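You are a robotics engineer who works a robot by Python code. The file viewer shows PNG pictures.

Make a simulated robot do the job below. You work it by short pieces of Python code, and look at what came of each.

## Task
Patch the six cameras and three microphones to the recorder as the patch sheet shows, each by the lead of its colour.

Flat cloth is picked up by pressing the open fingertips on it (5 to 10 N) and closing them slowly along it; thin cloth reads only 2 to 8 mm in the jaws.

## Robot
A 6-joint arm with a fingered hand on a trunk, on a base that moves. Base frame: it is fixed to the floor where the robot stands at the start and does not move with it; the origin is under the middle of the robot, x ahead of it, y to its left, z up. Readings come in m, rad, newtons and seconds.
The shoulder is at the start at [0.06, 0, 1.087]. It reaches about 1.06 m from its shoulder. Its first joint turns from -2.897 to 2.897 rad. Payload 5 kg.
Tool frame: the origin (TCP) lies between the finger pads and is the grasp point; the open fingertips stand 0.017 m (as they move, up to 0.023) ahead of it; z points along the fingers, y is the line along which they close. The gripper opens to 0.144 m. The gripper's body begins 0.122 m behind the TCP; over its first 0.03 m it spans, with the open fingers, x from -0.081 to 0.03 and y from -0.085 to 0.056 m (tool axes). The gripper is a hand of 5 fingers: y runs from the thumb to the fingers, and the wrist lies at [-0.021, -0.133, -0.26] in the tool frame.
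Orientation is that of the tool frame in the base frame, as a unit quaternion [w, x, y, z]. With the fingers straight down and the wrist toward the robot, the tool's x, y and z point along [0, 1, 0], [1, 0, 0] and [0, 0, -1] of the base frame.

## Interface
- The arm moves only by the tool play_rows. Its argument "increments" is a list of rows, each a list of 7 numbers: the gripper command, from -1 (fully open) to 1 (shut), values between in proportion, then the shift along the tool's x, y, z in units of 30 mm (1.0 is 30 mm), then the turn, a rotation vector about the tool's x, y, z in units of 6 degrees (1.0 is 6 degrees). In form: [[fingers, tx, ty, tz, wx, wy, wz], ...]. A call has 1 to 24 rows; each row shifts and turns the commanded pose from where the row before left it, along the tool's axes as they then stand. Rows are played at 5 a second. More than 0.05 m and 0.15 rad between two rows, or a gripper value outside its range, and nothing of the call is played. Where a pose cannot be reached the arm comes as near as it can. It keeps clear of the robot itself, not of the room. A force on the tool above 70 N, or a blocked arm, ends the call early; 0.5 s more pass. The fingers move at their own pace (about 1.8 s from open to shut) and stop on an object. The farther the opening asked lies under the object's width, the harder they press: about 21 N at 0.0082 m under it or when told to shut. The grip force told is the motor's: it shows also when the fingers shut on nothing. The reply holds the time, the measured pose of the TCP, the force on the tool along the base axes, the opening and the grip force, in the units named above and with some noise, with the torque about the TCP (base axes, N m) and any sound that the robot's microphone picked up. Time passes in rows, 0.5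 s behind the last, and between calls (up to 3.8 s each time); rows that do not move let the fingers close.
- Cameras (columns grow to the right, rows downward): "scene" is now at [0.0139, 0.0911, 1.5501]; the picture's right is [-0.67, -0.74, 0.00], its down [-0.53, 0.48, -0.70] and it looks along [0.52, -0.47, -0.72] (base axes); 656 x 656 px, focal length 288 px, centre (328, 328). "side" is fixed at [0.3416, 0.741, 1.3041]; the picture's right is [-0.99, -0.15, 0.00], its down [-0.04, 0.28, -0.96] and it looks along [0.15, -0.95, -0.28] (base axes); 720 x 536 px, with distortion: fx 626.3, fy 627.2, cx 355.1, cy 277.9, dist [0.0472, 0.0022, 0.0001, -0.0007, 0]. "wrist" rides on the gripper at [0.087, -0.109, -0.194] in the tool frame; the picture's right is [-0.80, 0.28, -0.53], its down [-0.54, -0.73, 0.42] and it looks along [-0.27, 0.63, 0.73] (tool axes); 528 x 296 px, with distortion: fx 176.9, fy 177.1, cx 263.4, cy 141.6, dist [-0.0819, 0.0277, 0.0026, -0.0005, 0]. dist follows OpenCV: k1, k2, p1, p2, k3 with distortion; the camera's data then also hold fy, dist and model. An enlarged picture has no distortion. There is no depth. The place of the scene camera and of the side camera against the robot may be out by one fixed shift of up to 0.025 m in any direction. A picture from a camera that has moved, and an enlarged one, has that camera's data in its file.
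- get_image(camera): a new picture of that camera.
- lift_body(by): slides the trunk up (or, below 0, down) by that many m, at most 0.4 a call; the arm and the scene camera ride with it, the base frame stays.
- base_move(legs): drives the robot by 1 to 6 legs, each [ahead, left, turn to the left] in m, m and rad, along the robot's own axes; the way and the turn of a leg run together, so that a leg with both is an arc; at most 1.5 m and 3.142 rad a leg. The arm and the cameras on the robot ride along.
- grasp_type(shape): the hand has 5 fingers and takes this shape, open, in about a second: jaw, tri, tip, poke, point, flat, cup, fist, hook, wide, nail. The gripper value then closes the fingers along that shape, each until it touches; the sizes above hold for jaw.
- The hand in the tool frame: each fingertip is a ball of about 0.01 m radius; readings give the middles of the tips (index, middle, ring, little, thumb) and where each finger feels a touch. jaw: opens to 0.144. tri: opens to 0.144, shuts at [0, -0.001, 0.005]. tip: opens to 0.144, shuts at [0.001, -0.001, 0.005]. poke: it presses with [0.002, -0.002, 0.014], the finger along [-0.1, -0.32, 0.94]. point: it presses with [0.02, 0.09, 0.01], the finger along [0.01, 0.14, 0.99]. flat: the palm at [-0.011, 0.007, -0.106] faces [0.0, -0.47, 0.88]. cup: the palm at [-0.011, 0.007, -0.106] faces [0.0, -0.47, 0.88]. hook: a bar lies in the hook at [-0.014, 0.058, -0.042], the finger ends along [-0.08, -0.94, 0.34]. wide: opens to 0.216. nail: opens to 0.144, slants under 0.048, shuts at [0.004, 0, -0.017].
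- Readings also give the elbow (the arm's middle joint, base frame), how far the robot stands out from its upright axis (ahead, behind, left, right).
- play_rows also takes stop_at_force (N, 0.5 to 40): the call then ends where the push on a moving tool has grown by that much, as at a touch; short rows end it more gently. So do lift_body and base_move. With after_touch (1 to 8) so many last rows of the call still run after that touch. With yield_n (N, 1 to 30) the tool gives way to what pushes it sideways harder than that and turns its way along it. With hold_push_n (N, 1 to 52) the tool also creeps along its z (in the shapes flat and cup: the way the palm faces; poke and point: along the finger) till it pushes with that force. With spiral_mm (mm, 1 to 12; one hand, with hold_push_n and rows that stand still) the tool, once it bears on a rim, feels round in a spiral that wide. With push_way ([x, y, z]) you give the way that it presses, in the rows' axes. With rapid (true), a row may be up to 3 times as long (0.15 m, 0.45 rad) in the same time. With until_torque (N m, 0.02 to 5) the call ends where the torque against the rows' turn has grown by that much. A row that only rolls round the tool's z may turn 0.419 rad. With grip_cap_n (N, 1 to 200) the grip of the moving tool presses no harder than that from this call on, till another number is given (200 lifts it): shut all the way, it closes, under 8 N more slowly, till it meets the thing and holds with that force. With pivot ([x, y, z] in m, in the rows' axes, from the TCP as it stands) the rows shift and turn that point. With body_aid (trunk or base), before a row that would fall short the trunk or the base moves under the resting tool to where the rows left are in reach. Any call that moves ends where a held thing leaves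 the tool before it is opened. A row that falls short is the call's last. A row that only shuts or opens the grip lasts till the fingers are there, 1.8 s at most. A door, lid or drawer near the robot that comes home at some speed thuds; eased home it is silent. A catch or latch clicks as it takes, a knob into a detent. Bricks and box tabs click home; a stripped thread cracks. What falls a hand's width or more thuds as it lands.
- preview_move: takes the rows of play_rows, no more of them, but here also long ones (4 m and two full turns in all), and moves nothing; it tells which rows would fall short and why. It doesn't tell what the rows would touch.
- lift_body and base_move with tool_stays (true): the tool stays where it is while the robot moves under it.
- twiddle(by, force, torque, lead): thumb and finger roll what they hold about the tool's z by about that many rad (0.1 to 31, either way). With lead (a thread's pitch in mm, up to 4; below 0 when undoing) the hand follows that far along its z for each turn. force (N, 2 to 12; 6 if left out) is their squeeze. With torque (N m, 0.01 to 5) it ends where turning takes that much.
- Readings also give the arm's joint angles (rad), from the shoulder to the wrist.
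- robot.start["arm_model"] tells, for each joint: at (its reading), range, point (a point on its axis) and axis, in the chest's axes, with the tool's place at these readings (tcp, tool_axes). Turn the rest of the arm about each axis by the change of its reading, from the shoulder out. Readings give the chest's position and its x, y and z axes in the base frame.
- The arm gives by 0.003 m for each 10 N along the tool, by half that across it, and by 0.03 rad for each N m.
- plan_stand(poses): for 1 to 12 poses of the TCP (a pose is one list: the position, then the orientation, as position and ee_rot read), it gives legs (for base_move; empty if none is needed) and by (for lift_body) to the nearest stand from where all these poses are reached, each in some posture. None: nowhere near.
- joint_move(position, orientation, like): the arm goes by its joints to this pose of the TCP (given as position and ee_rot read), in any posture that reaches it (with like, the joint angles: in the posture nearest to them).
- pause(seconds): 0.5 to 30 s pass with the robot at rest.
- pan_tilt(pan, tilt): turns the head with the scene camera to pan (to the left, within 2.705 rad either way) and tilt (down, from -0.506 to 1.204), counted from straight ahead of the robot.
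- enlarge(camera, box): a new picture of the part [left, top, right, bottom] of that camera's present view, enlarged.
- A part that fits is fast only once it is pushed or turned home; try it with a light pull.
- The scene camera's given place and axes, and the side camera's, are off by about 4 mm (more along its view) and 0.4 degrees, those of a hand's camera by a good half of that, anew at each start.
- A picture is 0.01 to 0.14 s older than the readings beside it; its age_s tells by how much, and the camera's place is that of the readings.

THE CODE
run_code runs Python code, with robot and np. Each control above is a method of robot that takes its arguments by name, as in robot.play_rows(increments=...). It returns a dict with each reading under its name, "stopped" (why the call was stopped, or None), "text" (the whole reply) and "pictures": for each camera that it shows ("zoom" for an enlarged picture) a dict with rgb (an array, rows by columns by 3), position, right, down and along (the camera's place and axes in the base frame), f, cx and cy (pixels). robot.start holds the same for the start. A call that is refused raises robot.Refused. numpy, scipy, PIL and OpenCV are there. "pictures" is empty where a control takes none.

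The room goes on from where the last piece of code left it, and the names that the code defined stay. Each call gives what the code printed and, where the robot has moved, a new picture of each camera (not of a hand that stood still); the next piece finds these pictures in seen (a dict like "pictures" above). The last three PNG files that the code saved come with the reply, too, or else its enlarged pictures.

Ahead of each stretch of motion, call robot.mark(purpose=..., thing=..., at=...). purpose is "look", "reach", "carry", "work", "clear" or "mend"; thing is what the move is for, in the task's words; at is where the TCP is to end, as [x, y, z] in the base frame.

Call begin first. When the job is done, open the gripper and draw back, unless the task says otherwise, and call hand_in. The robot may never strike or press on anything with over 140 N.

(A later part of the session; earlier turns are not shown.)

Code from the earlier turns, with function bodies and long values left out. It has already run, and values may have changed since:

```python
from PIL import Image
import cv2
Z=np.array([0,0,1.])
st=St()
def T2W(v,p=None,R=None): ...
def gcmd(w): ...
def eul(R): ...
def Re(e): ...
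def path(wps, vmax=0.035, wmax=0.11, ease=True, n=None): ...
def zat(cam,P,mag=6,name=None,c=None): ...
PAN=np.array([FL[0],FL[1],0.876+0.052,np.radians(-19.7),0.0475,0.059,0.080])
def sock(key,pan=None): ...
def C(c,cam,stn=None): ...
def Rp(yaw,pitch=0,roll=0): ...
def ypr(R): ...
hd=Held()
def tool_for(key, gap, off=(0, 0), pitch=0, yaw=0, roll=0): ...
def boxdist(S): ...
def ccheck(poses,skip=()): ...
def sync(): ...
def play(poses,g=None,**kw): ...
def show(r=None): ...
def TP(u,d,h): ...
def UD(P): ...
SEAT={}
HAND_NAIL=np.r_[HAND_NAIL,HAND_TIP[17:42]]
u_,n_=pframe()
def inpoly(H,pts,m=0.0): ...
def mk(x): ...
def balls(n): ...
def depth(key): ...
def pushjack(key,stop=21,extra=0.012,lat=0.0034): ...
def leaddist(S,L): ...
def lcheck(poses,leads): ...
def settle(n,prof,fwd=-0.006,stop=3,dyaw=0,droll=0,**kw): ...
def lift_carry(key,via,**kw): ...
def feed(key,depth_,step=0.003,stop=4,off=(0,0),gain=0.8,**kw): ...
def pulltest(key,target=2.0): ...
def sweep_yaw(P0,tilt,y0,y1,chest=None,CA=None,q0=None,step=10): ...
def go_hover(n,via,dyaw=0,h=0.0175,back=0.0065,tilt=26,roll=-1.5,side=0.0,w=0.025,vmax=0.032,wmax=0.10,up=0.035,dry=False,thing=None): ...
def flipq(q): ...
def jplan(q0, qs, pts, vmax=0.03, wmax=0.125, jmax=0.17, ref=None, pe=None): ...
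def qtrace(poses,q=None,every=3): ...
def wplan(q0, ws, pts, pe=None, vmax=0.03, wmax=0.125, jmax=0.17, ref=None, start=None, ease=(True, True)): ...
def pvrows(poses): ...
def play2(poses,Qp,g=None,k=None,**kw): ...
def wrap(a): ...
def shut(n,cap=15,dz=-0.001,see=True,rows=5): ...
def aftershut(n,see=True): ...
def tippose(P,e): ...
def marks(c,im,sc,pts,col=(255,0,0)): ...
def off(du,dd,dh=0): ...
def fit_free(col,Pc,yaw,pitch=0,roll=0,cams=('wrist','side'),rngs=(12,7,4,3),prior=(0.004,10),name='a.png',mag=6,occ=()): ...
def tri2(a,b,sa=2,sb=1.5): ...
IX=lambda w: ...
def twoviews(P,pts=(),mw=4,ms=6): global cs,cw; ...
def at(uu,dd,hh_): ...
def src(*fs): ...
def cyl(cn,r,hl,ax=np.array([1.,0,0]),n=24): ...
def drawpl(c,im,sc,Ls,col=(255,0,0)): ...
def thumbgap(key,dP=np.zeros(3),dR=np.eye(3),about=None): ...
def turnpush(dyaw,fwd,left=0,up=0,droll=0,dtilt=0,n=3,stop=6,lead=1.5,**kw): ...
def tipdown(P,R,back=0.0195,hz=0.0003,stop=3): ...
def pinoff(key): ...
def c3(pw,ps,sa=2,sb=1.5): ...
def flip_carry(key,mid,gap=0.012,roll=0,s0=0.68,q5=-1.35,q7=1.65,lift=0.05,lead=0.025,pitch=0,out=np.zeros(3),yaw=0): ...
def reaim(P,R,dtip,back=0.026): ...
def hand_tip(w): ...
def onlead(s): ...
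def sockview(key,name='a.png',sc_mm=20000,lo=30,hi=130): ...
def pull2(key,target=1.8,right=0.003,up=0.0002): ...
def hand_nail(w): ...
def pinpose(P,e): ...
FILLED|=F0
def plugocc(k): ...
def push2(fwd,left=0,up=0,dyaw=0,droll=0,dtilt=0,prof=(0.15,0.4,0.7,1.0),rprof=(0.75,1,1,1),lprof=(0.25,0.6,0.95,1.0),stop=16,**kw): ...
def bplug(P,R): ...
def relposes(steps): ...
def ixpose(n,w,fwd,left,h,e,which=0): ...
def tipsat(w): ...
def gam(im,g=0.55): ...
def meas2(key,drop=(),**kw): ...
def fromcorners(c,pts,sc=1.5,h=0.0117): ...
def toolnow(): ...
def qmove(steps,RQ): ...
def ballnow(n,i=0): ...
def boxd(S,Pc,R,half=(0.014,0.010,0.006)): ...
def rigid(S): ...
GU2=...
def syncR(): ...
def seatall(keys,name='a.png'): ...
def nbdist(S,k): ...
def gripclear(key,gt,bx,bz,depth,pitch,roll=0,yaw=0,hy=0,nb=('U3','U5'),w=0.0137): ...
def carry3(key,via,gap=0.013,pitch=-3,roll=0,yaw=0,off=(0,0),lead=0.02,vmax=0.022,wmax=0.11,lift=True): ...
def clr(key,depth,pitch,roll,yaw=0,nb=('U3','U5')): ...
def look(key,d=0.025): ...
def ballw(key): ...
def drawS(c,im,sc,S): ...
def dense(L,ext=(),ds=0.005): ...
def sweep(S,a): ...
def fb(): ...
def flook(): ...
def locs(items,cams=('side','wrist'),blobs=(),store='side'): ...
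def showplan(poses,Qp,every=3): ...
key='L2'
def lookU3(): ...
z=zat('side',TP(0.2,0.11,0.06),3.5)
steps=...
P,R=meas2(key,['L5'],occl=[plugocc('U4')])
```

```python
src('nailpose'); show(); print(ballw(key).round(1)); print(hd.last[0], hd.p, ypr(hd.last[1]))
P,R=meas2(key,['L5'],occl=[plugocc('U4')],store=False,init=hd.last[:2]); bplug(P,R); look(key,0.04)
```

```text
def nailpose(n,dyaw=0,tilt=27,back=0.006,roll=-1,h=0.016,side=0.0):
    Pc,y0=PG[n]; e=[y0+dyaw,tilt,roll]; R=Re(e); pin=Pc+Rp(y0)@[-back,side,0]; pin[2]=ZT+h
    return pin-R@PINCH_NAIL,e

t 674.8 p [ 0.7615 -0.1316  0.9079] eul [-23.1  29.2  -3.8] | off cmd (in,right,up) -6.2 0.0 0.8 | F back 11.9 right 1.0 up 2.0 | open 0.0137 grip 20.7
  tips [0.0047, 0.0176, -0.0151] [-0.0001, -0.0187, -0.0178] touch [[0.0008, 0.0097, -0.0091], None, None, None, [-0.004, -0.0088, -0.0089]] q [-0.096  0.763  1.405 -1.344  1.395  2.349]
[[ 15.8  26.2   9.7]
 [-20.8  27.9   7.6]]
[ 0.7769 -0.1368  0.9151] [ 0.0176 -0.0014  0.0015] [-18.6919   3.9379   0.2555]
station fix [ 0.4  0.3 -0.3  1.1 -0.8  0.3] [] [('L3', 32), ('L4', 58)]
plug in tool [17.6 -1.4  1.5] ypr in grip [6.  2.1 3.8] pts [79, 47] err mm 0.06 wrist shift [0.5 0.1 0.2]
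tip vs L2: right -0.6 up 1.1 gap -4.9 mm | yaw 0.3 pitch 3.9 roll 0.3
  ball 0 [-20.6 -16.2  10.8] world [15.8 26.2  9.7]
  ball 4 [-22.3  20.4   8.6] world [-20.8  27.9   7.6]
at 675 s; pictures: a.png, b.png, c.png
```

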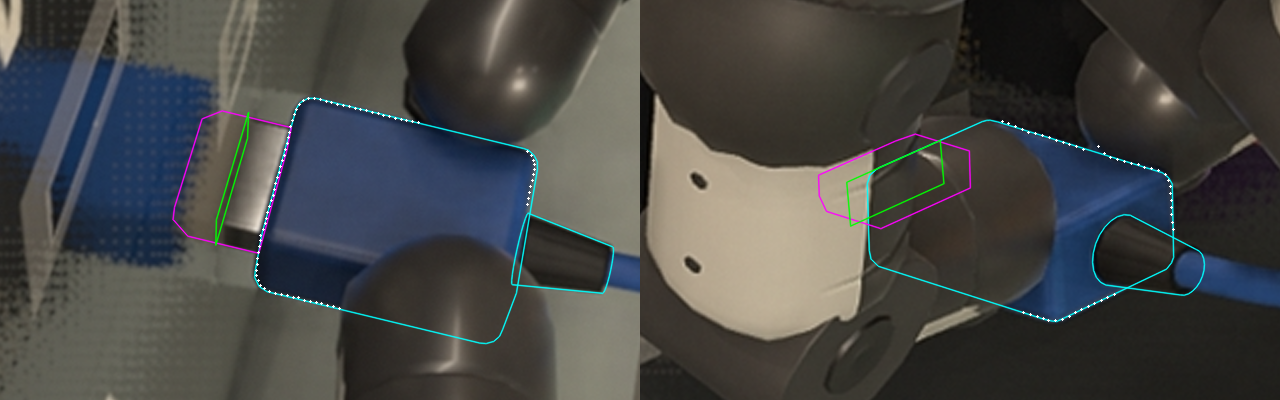

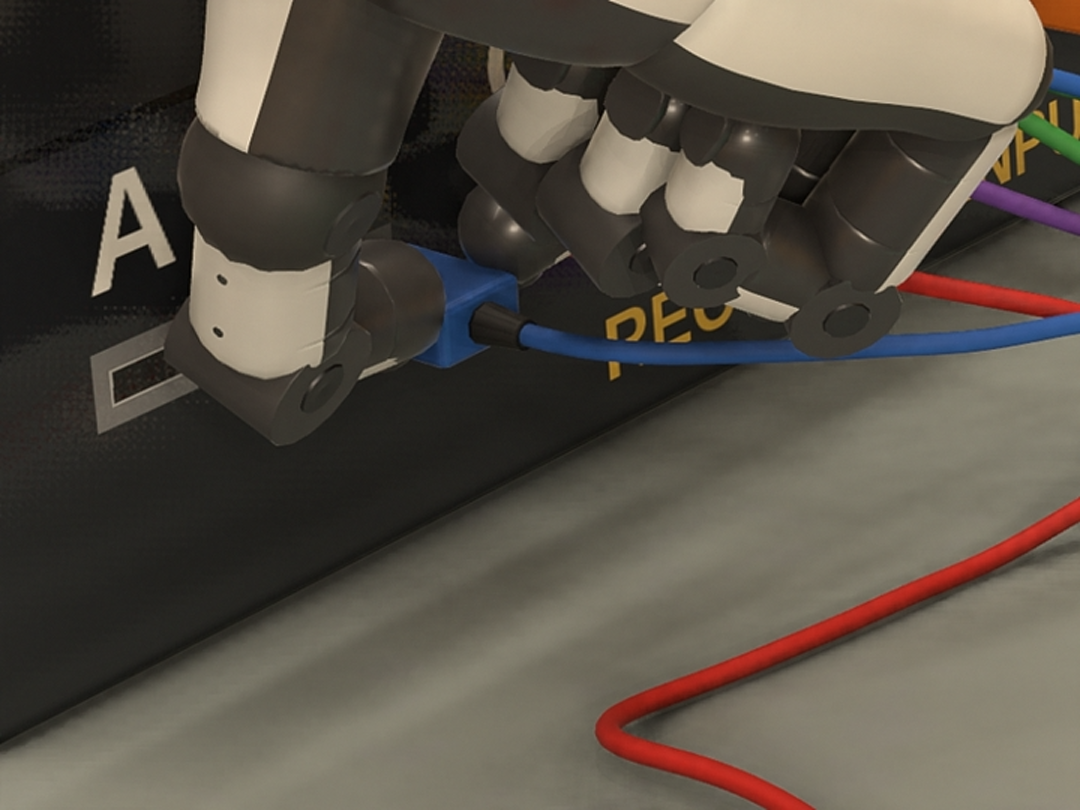

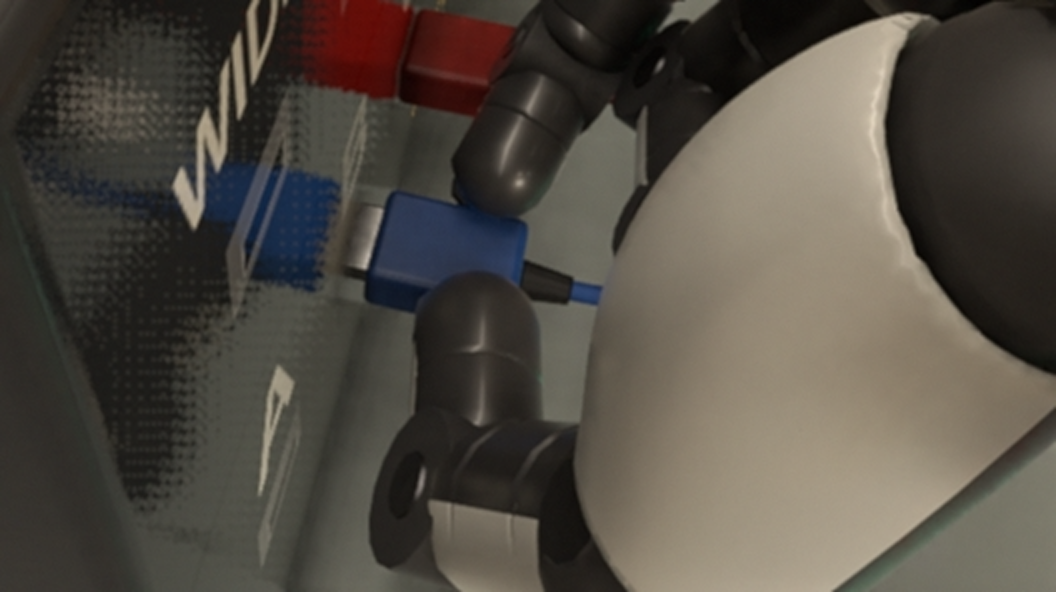

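```python
steps=[(-3,0,0),(-6,0,0),(-6.2,0,0),(-6.2,0,0),(-9,0,-0.2),(-14,0.2,-0.7),(-19,0.4,-1.3),(-23,0.6,-1.9),(-24.7,0.8,-2.2),(-24.7,0.8,-2.2),(-24.7,0.8,-2.2)]
poses=relposes(steps)
for i in (1,5,8):
    T,Rt=poses[i]; H=hand_nail(0.022 if i<8 else 0.0065); S=np.c_[T+H[:,:3]@Rt.T,H[:,3]]
    print(i,[ (k,round(float(nbdist(S,k).min()*1000),1),int(nbdist(S,k).argmin())) for k in ('L3','U3')])
T,Rt=relposes([(-10,2,-2.2)])[0]; H=hand_nail(0.0065); S=np.c_[T+H[:,:3]@Rt.T,H[:,3]]
print([ (k,round(float(nbdist(S,k).min()*1000),1),int(nbdist(S,k).argmin())) for k in ('L3','U3')], boxdist(S).min())
T,Rt=st.p,st.R; H=hand_nail(0.0137); S=np.c_[T+H[:,:3]@Rt.T,H[:,3]]
print('now',[ (k,round(float(nbdist(S,k).min()*1000),1),int(nbdist(S,k).argmin())) for k in ('L3','U3')], boxdist(S).min())
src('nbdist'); print(HAND_NAIL.round(4))
```

```text
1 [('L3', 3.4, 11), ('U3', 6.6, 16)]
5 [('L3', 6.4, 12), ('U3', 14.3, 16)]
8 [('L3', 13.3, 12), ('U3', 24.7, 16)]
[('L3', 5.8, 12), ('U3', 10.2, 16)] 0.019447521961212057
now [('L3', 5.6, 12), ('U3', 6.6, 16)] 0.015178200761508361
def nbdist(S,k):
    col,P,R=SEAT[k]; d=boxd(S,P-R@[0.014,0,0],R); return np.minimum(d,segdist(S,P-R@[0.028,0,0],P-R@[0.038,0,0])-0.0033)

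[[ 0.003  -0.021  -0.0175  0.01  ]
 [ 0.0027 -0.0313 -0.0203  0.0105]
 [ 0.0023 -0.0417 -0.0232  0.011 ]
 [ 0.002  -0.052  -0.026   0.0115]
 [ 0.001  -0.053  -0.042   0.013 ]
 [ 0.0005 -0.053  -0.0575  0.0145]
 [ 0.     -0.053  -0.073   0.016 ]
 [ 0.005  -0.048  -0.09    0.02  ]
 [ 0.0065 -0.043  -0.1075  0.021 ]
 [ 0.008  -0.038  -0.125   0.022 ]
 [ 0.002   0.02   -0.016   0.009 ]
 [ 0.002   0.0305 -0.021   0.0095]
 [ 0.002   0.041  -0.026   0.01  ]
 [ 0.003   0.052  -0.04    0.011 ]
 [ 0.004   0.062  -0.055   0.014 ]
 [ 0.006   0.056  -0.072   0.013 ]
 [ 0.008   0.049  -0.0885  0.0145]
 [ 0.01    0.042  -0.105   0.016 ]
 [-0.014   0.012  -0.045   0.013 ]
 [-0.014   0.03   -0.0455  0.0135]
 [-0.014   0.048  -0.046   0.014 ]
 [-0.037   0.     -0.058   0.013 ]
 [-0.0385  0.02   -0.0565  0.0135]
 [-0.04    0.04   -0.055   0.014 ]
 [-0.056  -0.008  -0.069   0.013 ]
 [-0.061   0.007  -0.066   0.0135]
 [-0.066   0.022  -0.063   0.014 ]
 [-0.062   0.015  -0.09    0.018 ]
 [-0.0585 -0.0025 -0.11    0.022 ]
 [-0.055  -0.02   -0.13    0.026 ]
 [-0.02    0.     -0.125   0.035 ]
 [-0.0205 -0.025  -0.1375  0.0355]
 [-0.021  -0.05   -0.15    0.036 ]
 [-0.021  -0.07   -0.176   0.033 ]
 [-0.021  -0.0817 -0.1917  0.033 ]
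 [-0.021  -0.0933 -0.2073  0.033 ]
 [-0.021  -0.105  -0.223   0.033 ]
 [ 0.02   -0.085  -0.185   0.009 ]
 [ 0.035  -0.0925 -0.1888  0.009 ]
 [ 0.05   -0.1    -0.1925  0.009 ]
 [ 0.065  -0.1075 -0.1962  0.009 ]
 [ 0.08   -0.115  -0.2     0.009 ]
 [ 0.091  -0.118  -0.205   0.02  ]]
at 675 s; pictures: none, as the robot has not moved
```

```python
robot.mark(purpose='reach',thing='blue lead, rear of the plug in input B',at=list(poses[-1][0]))
g=[1,1,gcmd(0.022),gcmd(0.022),gcmd(0.022),gcmd(0.022),gcmd(0.022),gcmd(0.022),gcmd(0.020),gcmd(0.0065),gcmd(0.0065)]
r=play(poses,g); show(); print(ballw(key).round(1))
P,R=meas2(key,['L5'],occl=[plugocc('U4')],store=False,init=hd.last[:2]); bplug(P,R); look(key,0.04)
```

```text
t 678.7 p [ 0.7442 -0.1261  0.9053] eul [-22.8  29.3  -4. ] | off cmd (in,right,up) 0.3 -0.3 0.4 | F back 0.5 right 0.2 up -0.2 | open 0.0073 grip 0.1
  tips [0.0053, 0.0137, -0.0164] [0.0035, -0.0142, -0.0187] touch [None, None, None, None, [0.0104, -0.008, -0.0079]] q [-0.108  0.716  1.496 -1.349  1.372  2.402]
[[ 12.2  44.1   8.3]
 [-15.8  43.9   7.7]]
station fix [ 2.3  1.5  0.2  0.7 -0.4 -8.5] ['L1', 'U1'] [('L3', 64), ('L4', 58)]
plug in tool [33.9 -0.9 11.2] ypr in grip [9.  1.4 1. ] pts [119, 0] err mm 0.03 wrist shift [0. 0. 0.]
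tip vs L2: right 1.6 up -2.1 gap -5.5 mm | yaw 3.4 pitch 3.2 roll -2.8
  ball 0 [-39.5  -8.3  12.7] world [12.2 44.1  8.3]
  ball 4 [-37.7  19.7  13.4] world [-15.8  43.9   7.7]
at 679 s; pictures: scene, wrist, side, a.png, b.png, c.png
```

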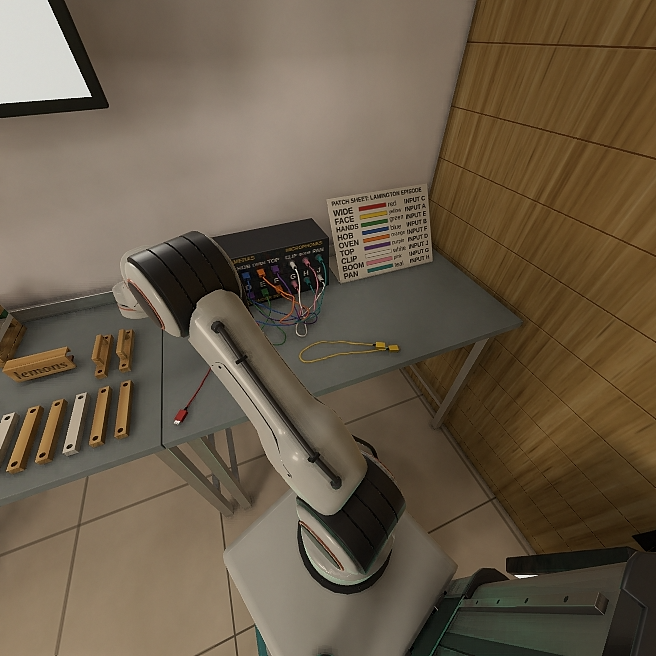

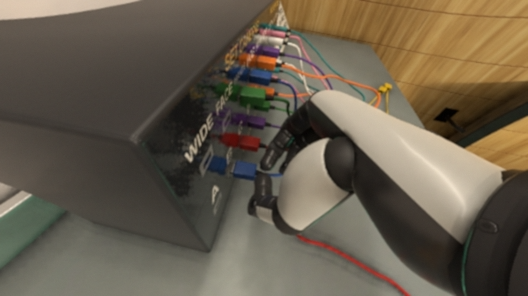

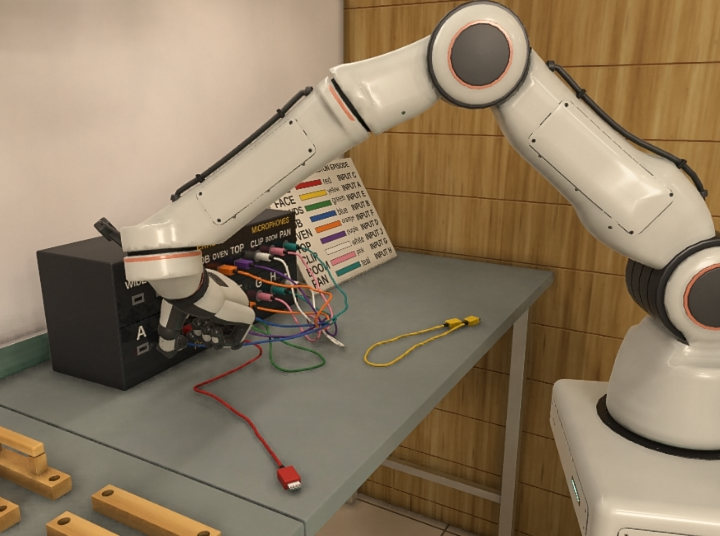

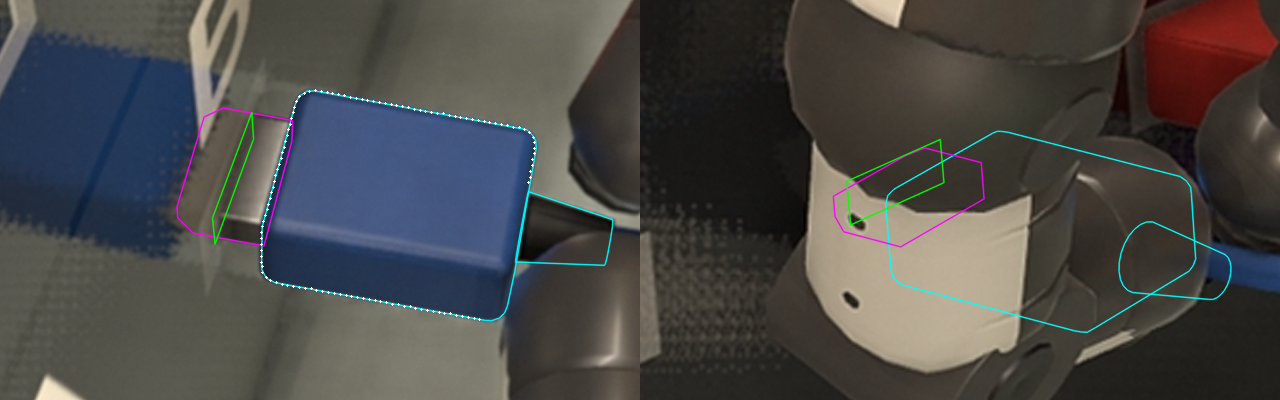

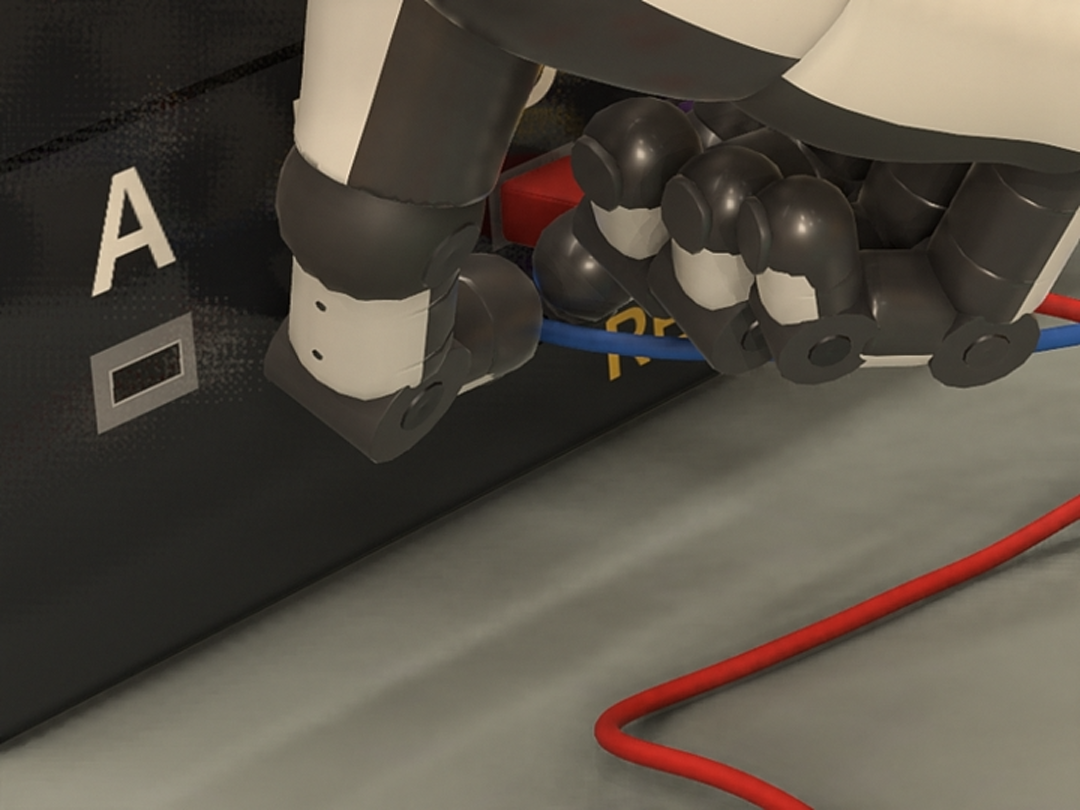

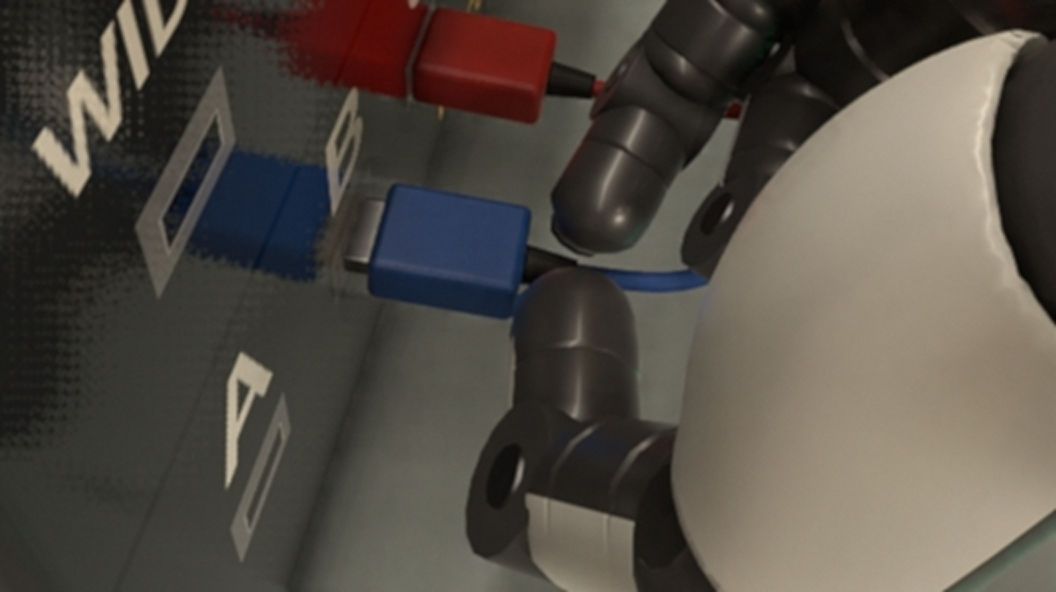

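```python
tp=st.r['touch'][4]; print((UD(T2W(tp))-UD(sock(key)))*1000)
SE=dict(SEAT)
P,R=meas2(key,['L5','L4'],occl=[plugocc('U4')],store=False,init=hd.last[:2]); bplug(P,R)
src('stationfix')
```

```text
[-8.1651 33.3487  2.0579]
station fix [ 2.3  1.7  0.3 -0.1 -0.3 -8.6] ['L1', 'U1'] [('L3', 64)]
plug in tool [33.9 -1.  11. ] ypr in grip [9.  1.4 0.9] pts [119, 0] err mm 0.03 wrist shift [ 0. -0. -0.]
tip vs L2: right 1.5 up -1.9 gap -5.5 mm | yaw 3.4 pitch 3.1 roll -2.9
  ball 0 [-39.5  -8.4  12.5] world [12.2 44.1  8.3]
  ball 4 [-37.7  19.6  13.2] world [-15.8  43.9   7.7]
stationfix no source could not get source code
at 679 s; pictures: a.png
```

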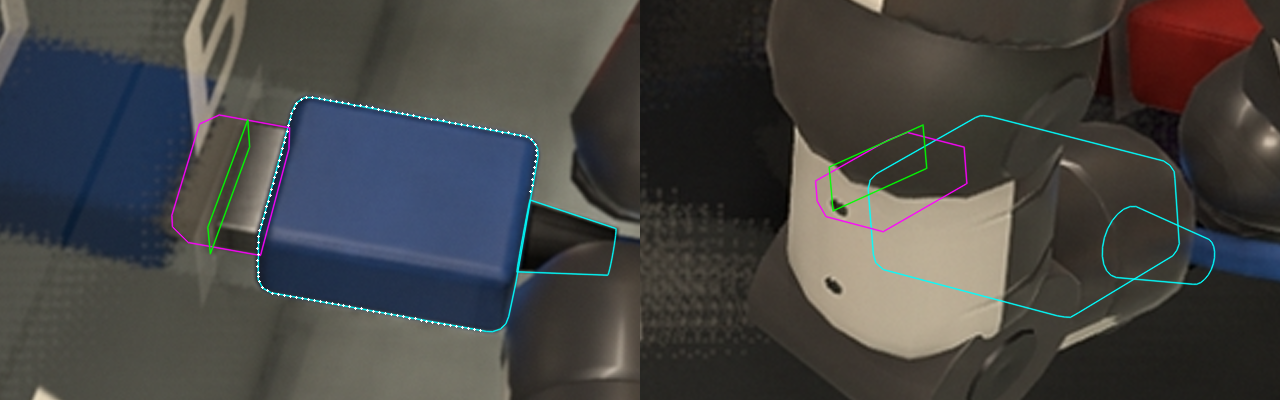

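```python
steps=[(-1.8,0.8,-0.3),(-1.5,2.3,-0.7),(1,2.3,-0.7),(3.5,2.0,-0.5),(6,1.6,-0.3),(8.5,1.2,0),(10.5,1.0,0),(12,1.0,0),(13.5,1.0,0)]
poses=relposes(steps)
robot.mark(purpose='work',thing='blue lead, plug into input B',at=list(poses[-1][0]))
r=play(poses,gcmd(0.0065),stop_at_force=16); show(); print(ballw(key).round(1))
for i in (0,4):
    tp=st.r['touch'][i]
    if tp is not None: print(i,((UD(T2W(tp))-UD(sock(key)))*1000).round(1))
P,R=meas2(key,['L5'],occl=[plugocc('U4')],store=False,init=(sock(key)-n_*0.002,Rp(-19+1,1,0))); bplug(P,R); look(key,0.03)
```

```text
HEARD snap
STOPPED: stopped in row 9: the force on the tool changed by as much as was asked; the commanded pose now lies on the ro
t 681.3 p [ 0.7477 -0.1279  0.9057] eul [-22.9  29.4  -3.8] | off cmd (in,right,up) -3.0 -0.8 0.7 | F back 11.1 right -2.1 up 0.4 | open 0.0073 grip 0.1
  tips [0.0053, 0.0137, -0.0164] [0.004, -0.0135, -0.0185] touch [None, None, None, None, [0.0114, -0.0087, -0.0068]] q [-0.105  0.726  1.478 -1.351  1.37   2.396]
[[ 12.8  40.2   8.6]
 [-14.5  39.6   8.2]]
4 [-8.1 28.   2. ]
station fix [ 1.4  1.6  0.2 -0.3  0.7 -7.5] ['L1', 'U1'] [('L3', 64), ('L4', 58)]
plug in tool [35.4 -3.1  9.4] ypr in grip [7.4 1.4 5.1] pts [77, 0] err mm 0.02 wrist shift [-0.  0.  0.]
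tip vs L2: right 0.1 up 0.6 gap -10.1 mm | yaw 1.9 pitch 3.4 roll 1.5
  ball 0 [-40.1 -10.7  11.3] world [12.8 40.2  8.6]
  ball 4 [-38.7  16.5  10.1] world [-14.5  39.6   8.2]
at 681 s; pictures: scene, wrist, side, a.png, b.png, c.png
```

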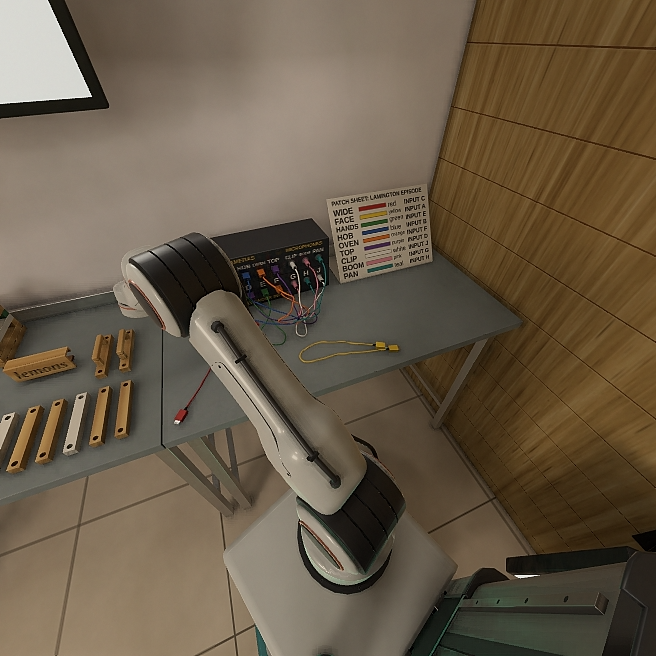

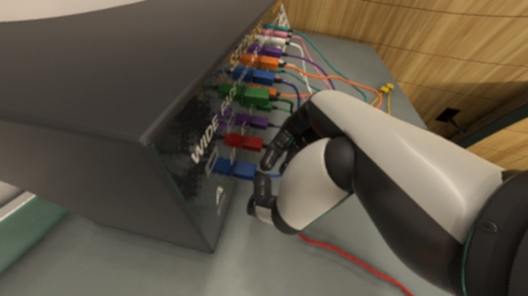

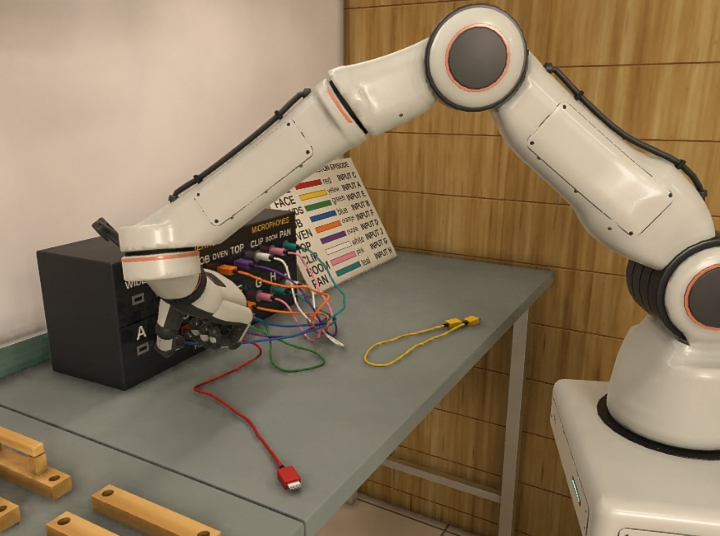

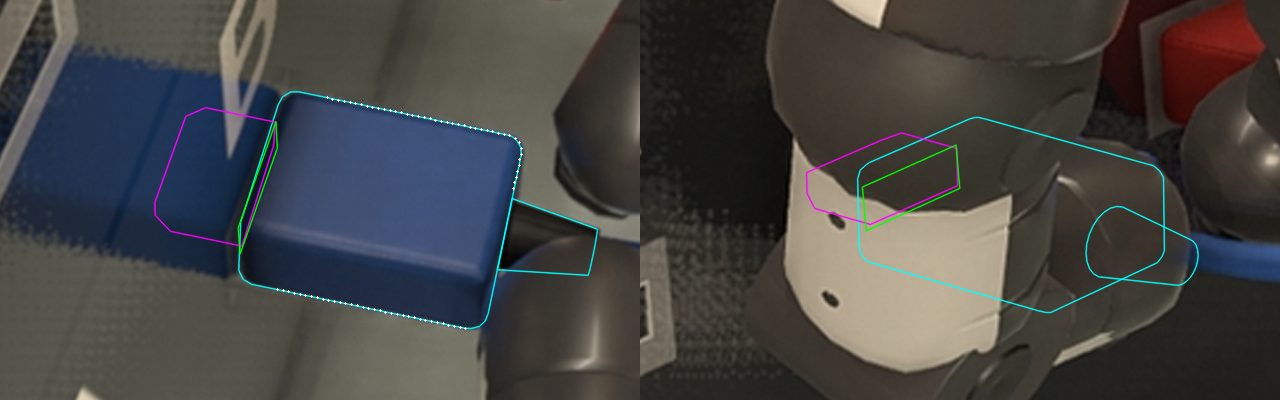

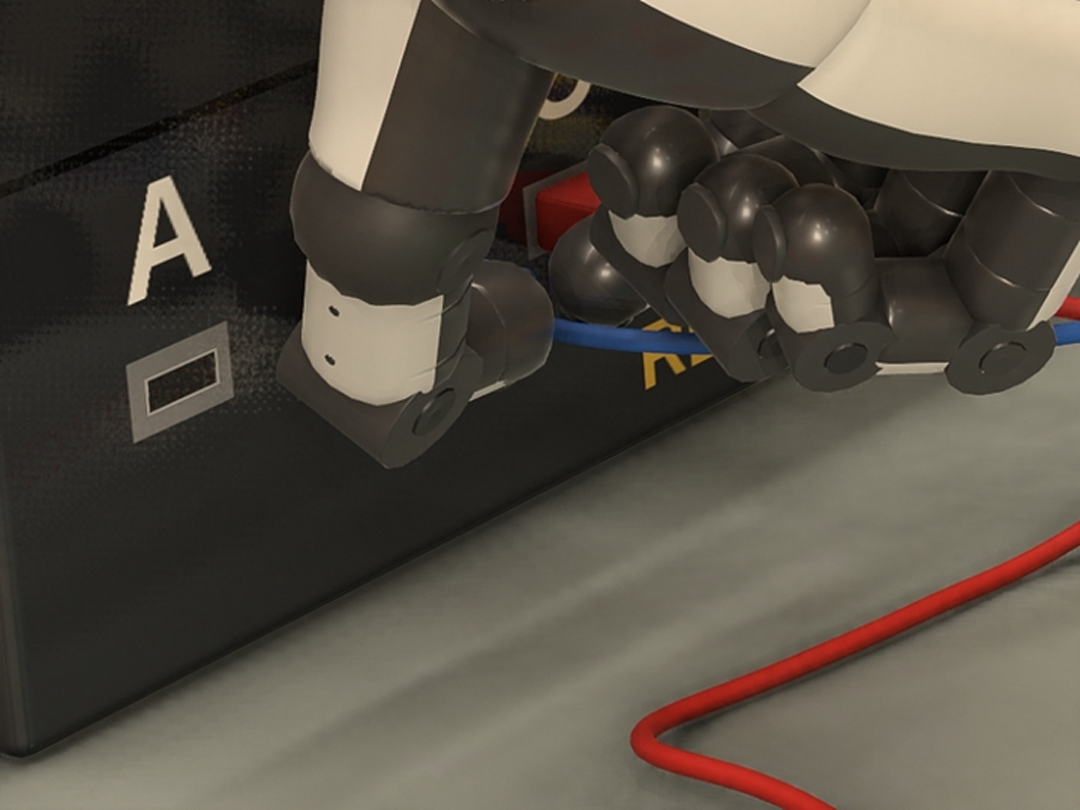

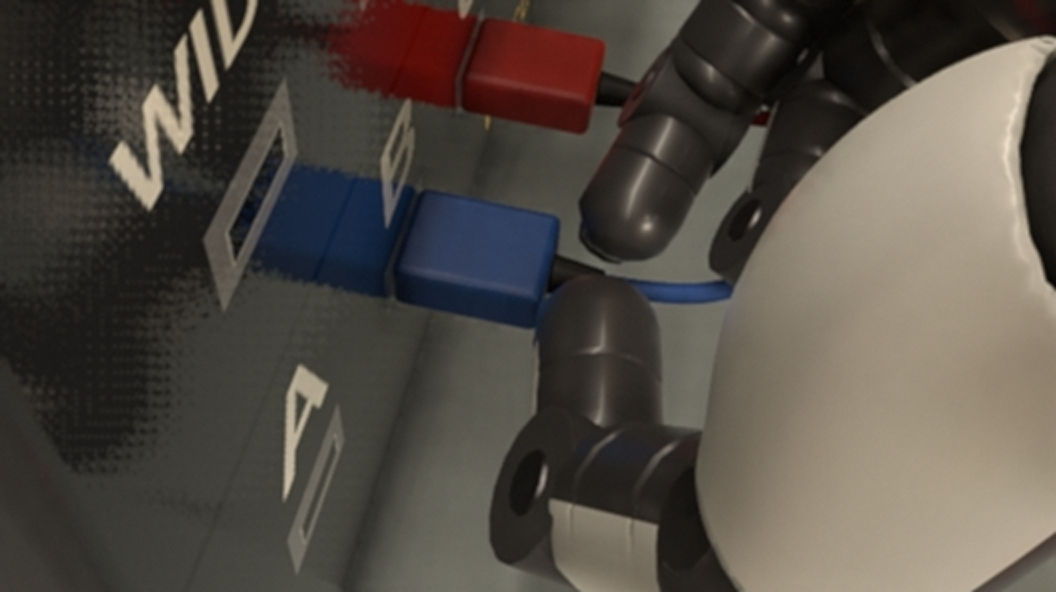

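```python
FILLED.add('L2'); SEAT['L2']=('blue',sock('L2'),Rp(np.degrees(PAN[3])+1,1,0))
z=zat('wrist',sock('U3')-n_*0.05,3.0); cw=C(z,'wrist'); Image.fromarray(gam(cv2.resize(z['rgb'],None,fx=2,fy=2,interpolation=cv2.INTER_CUBIC),0.6)).save('a.png')
z=zat('side',sock('U3')-n_*0.06-Z*0.04,3); cs=C(z,'side'); Image.fromarray(gam(cv2.resize(z['rgb'],None,fx=1.5,fy=1.5,interpolation=cv2.INTER_CUBIC),0.7)).save('b.png')
z=zat('scene',sock('U3')-n_*0.06-Z*0.04,6); cc=C(z,'scene'); Image.fromarray(gam(cv2.resize(z['rgb'],None,fx=1.3,fy=1.3,interpolation=cv2.INTER_CUBIC),0.7)).save('c.png')
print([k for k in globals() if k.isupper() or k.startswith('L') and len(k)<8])
```

```text
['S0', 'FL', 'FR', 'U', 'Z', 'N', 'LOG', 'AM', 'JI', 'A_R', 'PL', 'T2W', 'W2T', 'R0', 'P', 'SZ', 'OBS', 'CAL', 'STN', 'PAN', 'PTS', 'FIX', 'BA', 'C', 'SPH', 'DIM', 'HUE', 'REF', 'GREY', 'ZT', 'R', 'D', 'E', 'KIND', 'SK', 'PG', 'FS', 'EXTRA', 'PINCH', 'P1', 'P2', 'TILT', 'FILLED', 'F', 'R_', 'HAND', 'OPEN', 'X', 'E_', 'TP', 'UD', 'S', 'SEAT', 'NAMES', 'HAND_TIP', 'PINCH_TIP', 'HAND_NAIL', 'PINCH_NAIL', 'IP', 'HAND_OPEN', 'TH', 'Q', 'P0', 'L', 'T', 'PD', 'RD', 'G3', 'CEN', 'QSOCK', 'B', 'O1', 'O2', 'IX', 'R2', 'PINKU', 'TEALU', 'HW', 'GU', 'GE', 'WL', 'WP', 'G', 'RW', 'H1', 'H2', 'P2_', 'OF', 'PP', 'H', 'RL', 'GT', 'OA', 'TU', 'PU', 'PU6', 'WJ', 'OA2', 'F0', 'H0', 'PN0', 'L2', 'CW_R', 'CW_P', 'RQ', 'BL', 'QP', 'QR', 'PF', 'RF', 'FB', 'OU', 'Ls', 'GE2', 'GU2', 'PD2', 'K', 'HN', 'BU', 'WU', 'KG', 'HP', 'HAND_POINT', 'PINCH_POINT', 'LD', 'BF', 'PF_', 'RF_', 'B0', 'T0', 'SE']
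at 681 s; pictures: a.png, b.png, c.png
```

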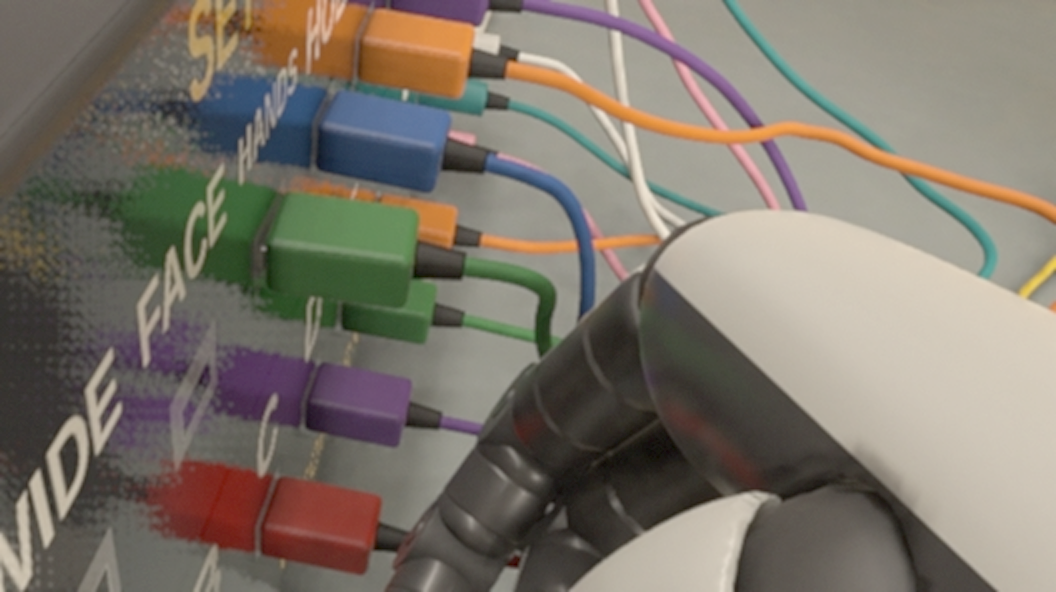

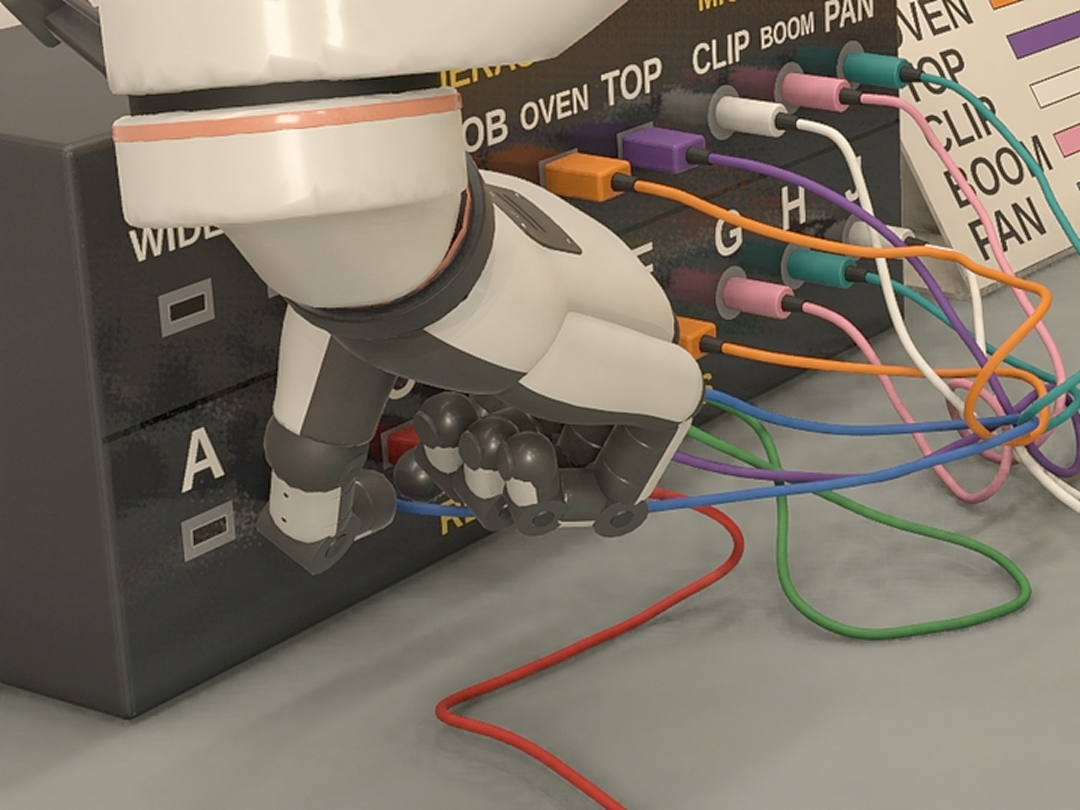

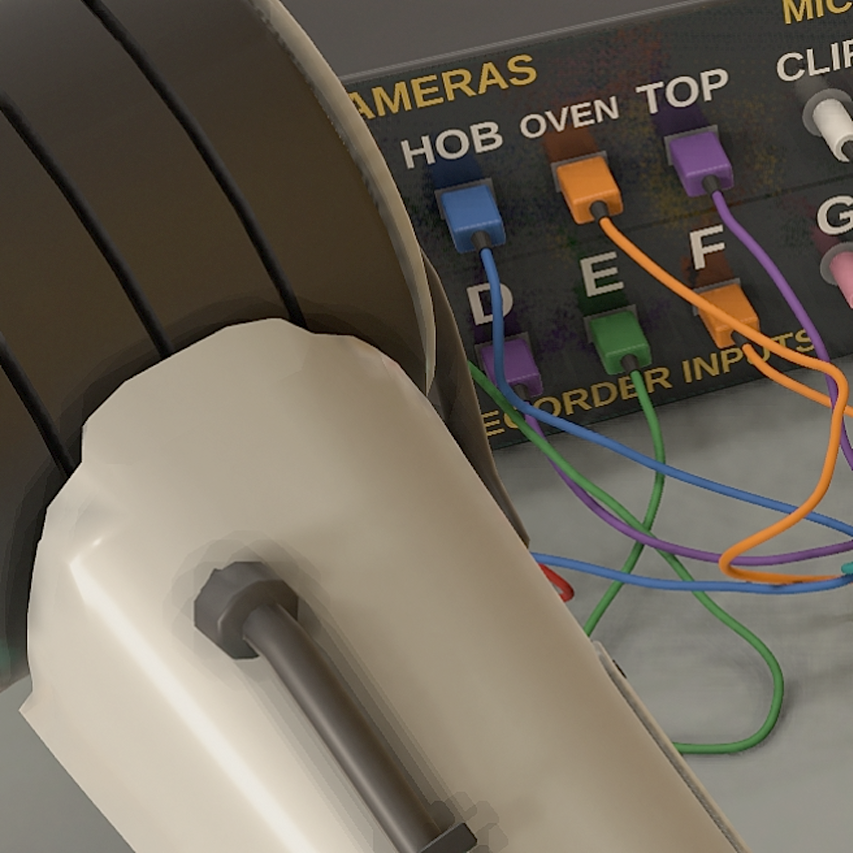

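```python
print(GU2 if len(np.shape(GU2))<3 else ''); print([UD(x).round(3).tolist() for x in GU2])
sync(); b=ballw('L2'); print(b, (st.cp-st.p)*1000)
def ballpose(key,bu,bd,bh,e,T=None):
    T=np.array([[0.0053,0.0137,-0.0164],[0.0035,-0.0142,-0.0187]]) if T is None else T
    R=Re(e); return sock(key)+u_*bu/1000-n_*bd/1000+Z*bh/1000-R@T.mean(0),np.array(e,float)
e=[-21.5,28,-3]
wps=[ballpose('L2',-1.5,48,9,eul(st.cR)),ballpose('L2',-3,64,22,eul(st.cR)),ballpose('L2',0,70,70,e),ballpose('U3',-26,66,22,e),ballpose('U3',-2,53,20,e),ballpose('U3',1,47,8,e)]
poses=path(wps,vmax=0.018); ccheck(poses,skip=('L2',))
GL=[sock('U3')-n_*0.038,sock('U3')-n_*0.055-Z*0.005,sock('U3')-n_*0.063-Z*0.025,sock('U3')-n_*0.068-Z*0.05+u_*0.01,sock('U3')-n_*0.085-Z*0.08+u_*0.04]
lcheck(poses,[GL])
for T,Rt in poses:
    H=hand_nail(0.0065); S=np.c_[T+H[:,:3]@Rt.T,H[:,3]]; print([round(float(nbdist(S,k).min()*1000),1) for k in ('L2','L3','U3','U4')],end=' ')
```

```text
[array([ 0.7114, -0.1692,  0.988 ]), array([ 0.6968, -0.1849,  0.9662]), array([ 0.6668, -0.2095,  0.9377]), array([ 0.642 , -0.2263,  0.9255]), array([ 0.6225, -0.2382,  0.9155]), array([ 0.594 , -0.249 ,  0.8989]), array([ 0.5624, -0.2622,  0.8838]), array([ 0.5389, -0.263 ,  0.8651]), array([ 0.5313, -0.2457,  0.8665])]
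[[0.139, 0.056, 0.128], [0.159, 0.065, 0.107], [0.192, 0.085, 0.078], [0.216, 0.103, 0.066], [0.234, 0.118, 0.056], [0.253, 0.141, 0.039], [0.276, 0.167, 0.024], [0.284, 0.189, 0.005], [0.27, 0.202, 0.007]]
[[ 12.8239  40.1966   8.6399]
 [-14.4791  39.6203   8.2413]] [ 2.6147 -1.7488 -0.7155]
rows 12, box 33 mm (row 0, ball 0), plugs 9 mm (row 11, ball 0), table 51, joint step 0.05, ik err 0.0000, q [-0.02  0.54  0.    1.56 -1.31  1.36  2.22]
leads [[-11], [-2], [4], [5], [7], [13], [16], [18], [15], [17], [11], [9]]
[3.7, 13.0, 23.7, 45.0] [13.1, 23.9, 33.2, 50.3] [26.7, 37.6, 36.2, 52.0] [39.2, 48.5, 33.3, 49.8] [53.1, 60.3, 30.1, 50.4] [67.7, 73.1, 28.9, 55.2] [80.4, 83.8, 29.7, 56.1] [90.7, 91.6, 28.5, 51.5] [91.5, 90.0, 21.0, 39.4] [89.3, 86.0, 16.3, 26.7] [80.5, 76.5, 7.0, 16.8] [76.6, 72.5, 4.1, 13.4]
at 681 s; pictures: scene, wrist, side
```

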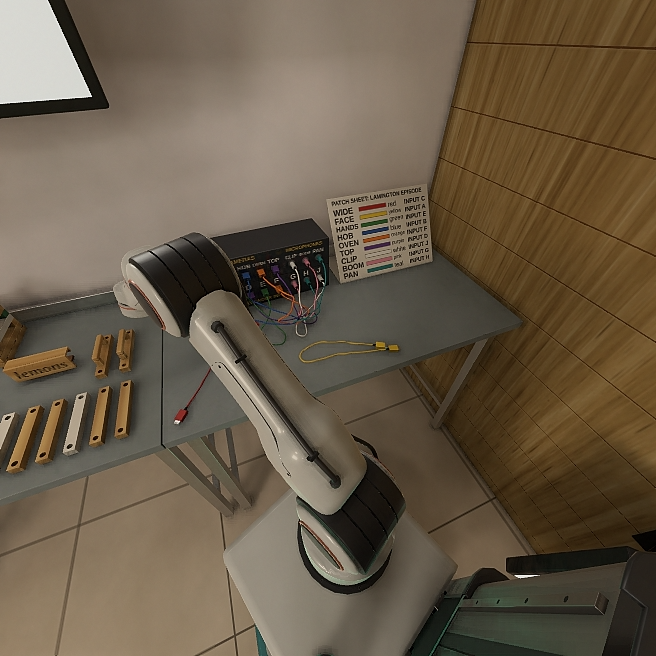

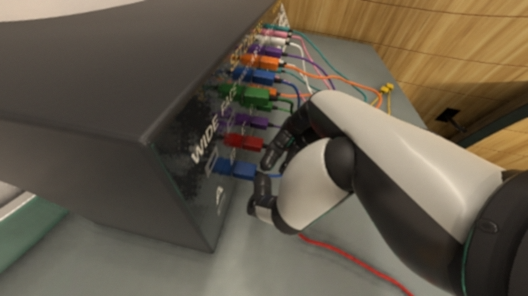

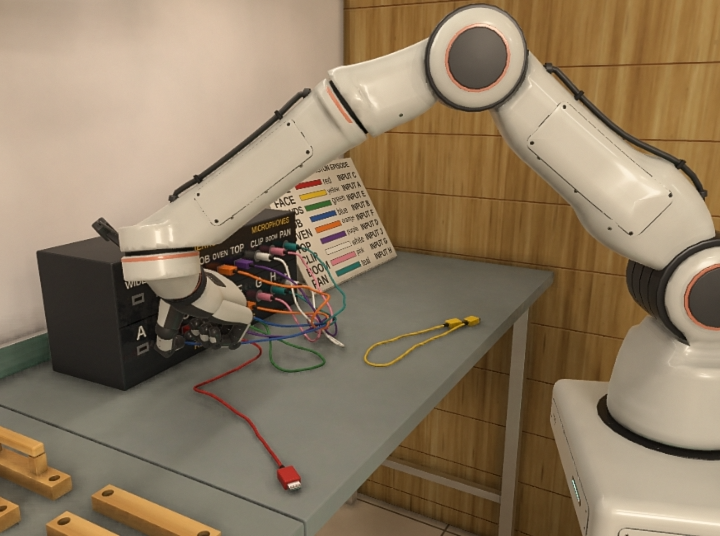

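```python
wps=[ballpose('L2',-2,49,9.5,eul(st.cR)),ballpose('L2',-8,66,24,eul(st.cR)),ballpose('L2',-6,74,70,e),ballpose('U3',-28,68,23,e),ballpose('U3',-2,53,20,e),ballpose('U3',1,46.5,8,e)]
poses=path(wps,vmax=0.018); ccheck(poses,skip=('L2',)); lcheck(poses,[GL])
robot.mark(purpose='mend',thing='green lead, cocked plug in HANDS',at=list(poses[-1][0]))
r=play(poses,gcmd(0.0065)); show(); key='U3'; print(ballw(key).round(1),st.r['touch'])
hd.col='green'
P,R=meas2(key,['L5','U3'],store=False,init=(sock(key)-n_*0.001,Rp(-19+3,1,0))); bplug(P,R); look(key,0.03)
```

```text
rows 12, box 33 mm (row 0, ball 0), plugs 9 mm (row 11, ball 0), table 51, joint step 0.05, ik err 0.0000, q [-0.02  0.54  0.    1.56 -1.31  1.36  2.22]
leads [[-10], [0], [8], [10], [13], [19], [21], [21], [16], [17], [11], [9]]
t 684.1 p [ 0.7256 -0.1718  0.9853] eul [-21.5  27.8  -3. ] | off cmd (in,right,up) 0.1 -1.1 0.1 | F back -0.4 right 0.6 up 0.1 | open 0.0073 grip 0.0
  tips [0.0053, 0.0137, -0.0164] [0.0036, -0.0145, -0.0177] touch None q [-0.023  0.539  1.552 -1.312  1.361  2.213]
Traceback (most recent call last):
  File "code421", line 4, in <module>
    r=play(poses,gcmd(0.0065)); show(); key='U3'; print(ballw(key).round(1),st.r['touch'])
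                                                                            ~~~~^^^^^^^^^
KeyError: 'touch'
at 684 s; pictures: scene, wrist, side
```

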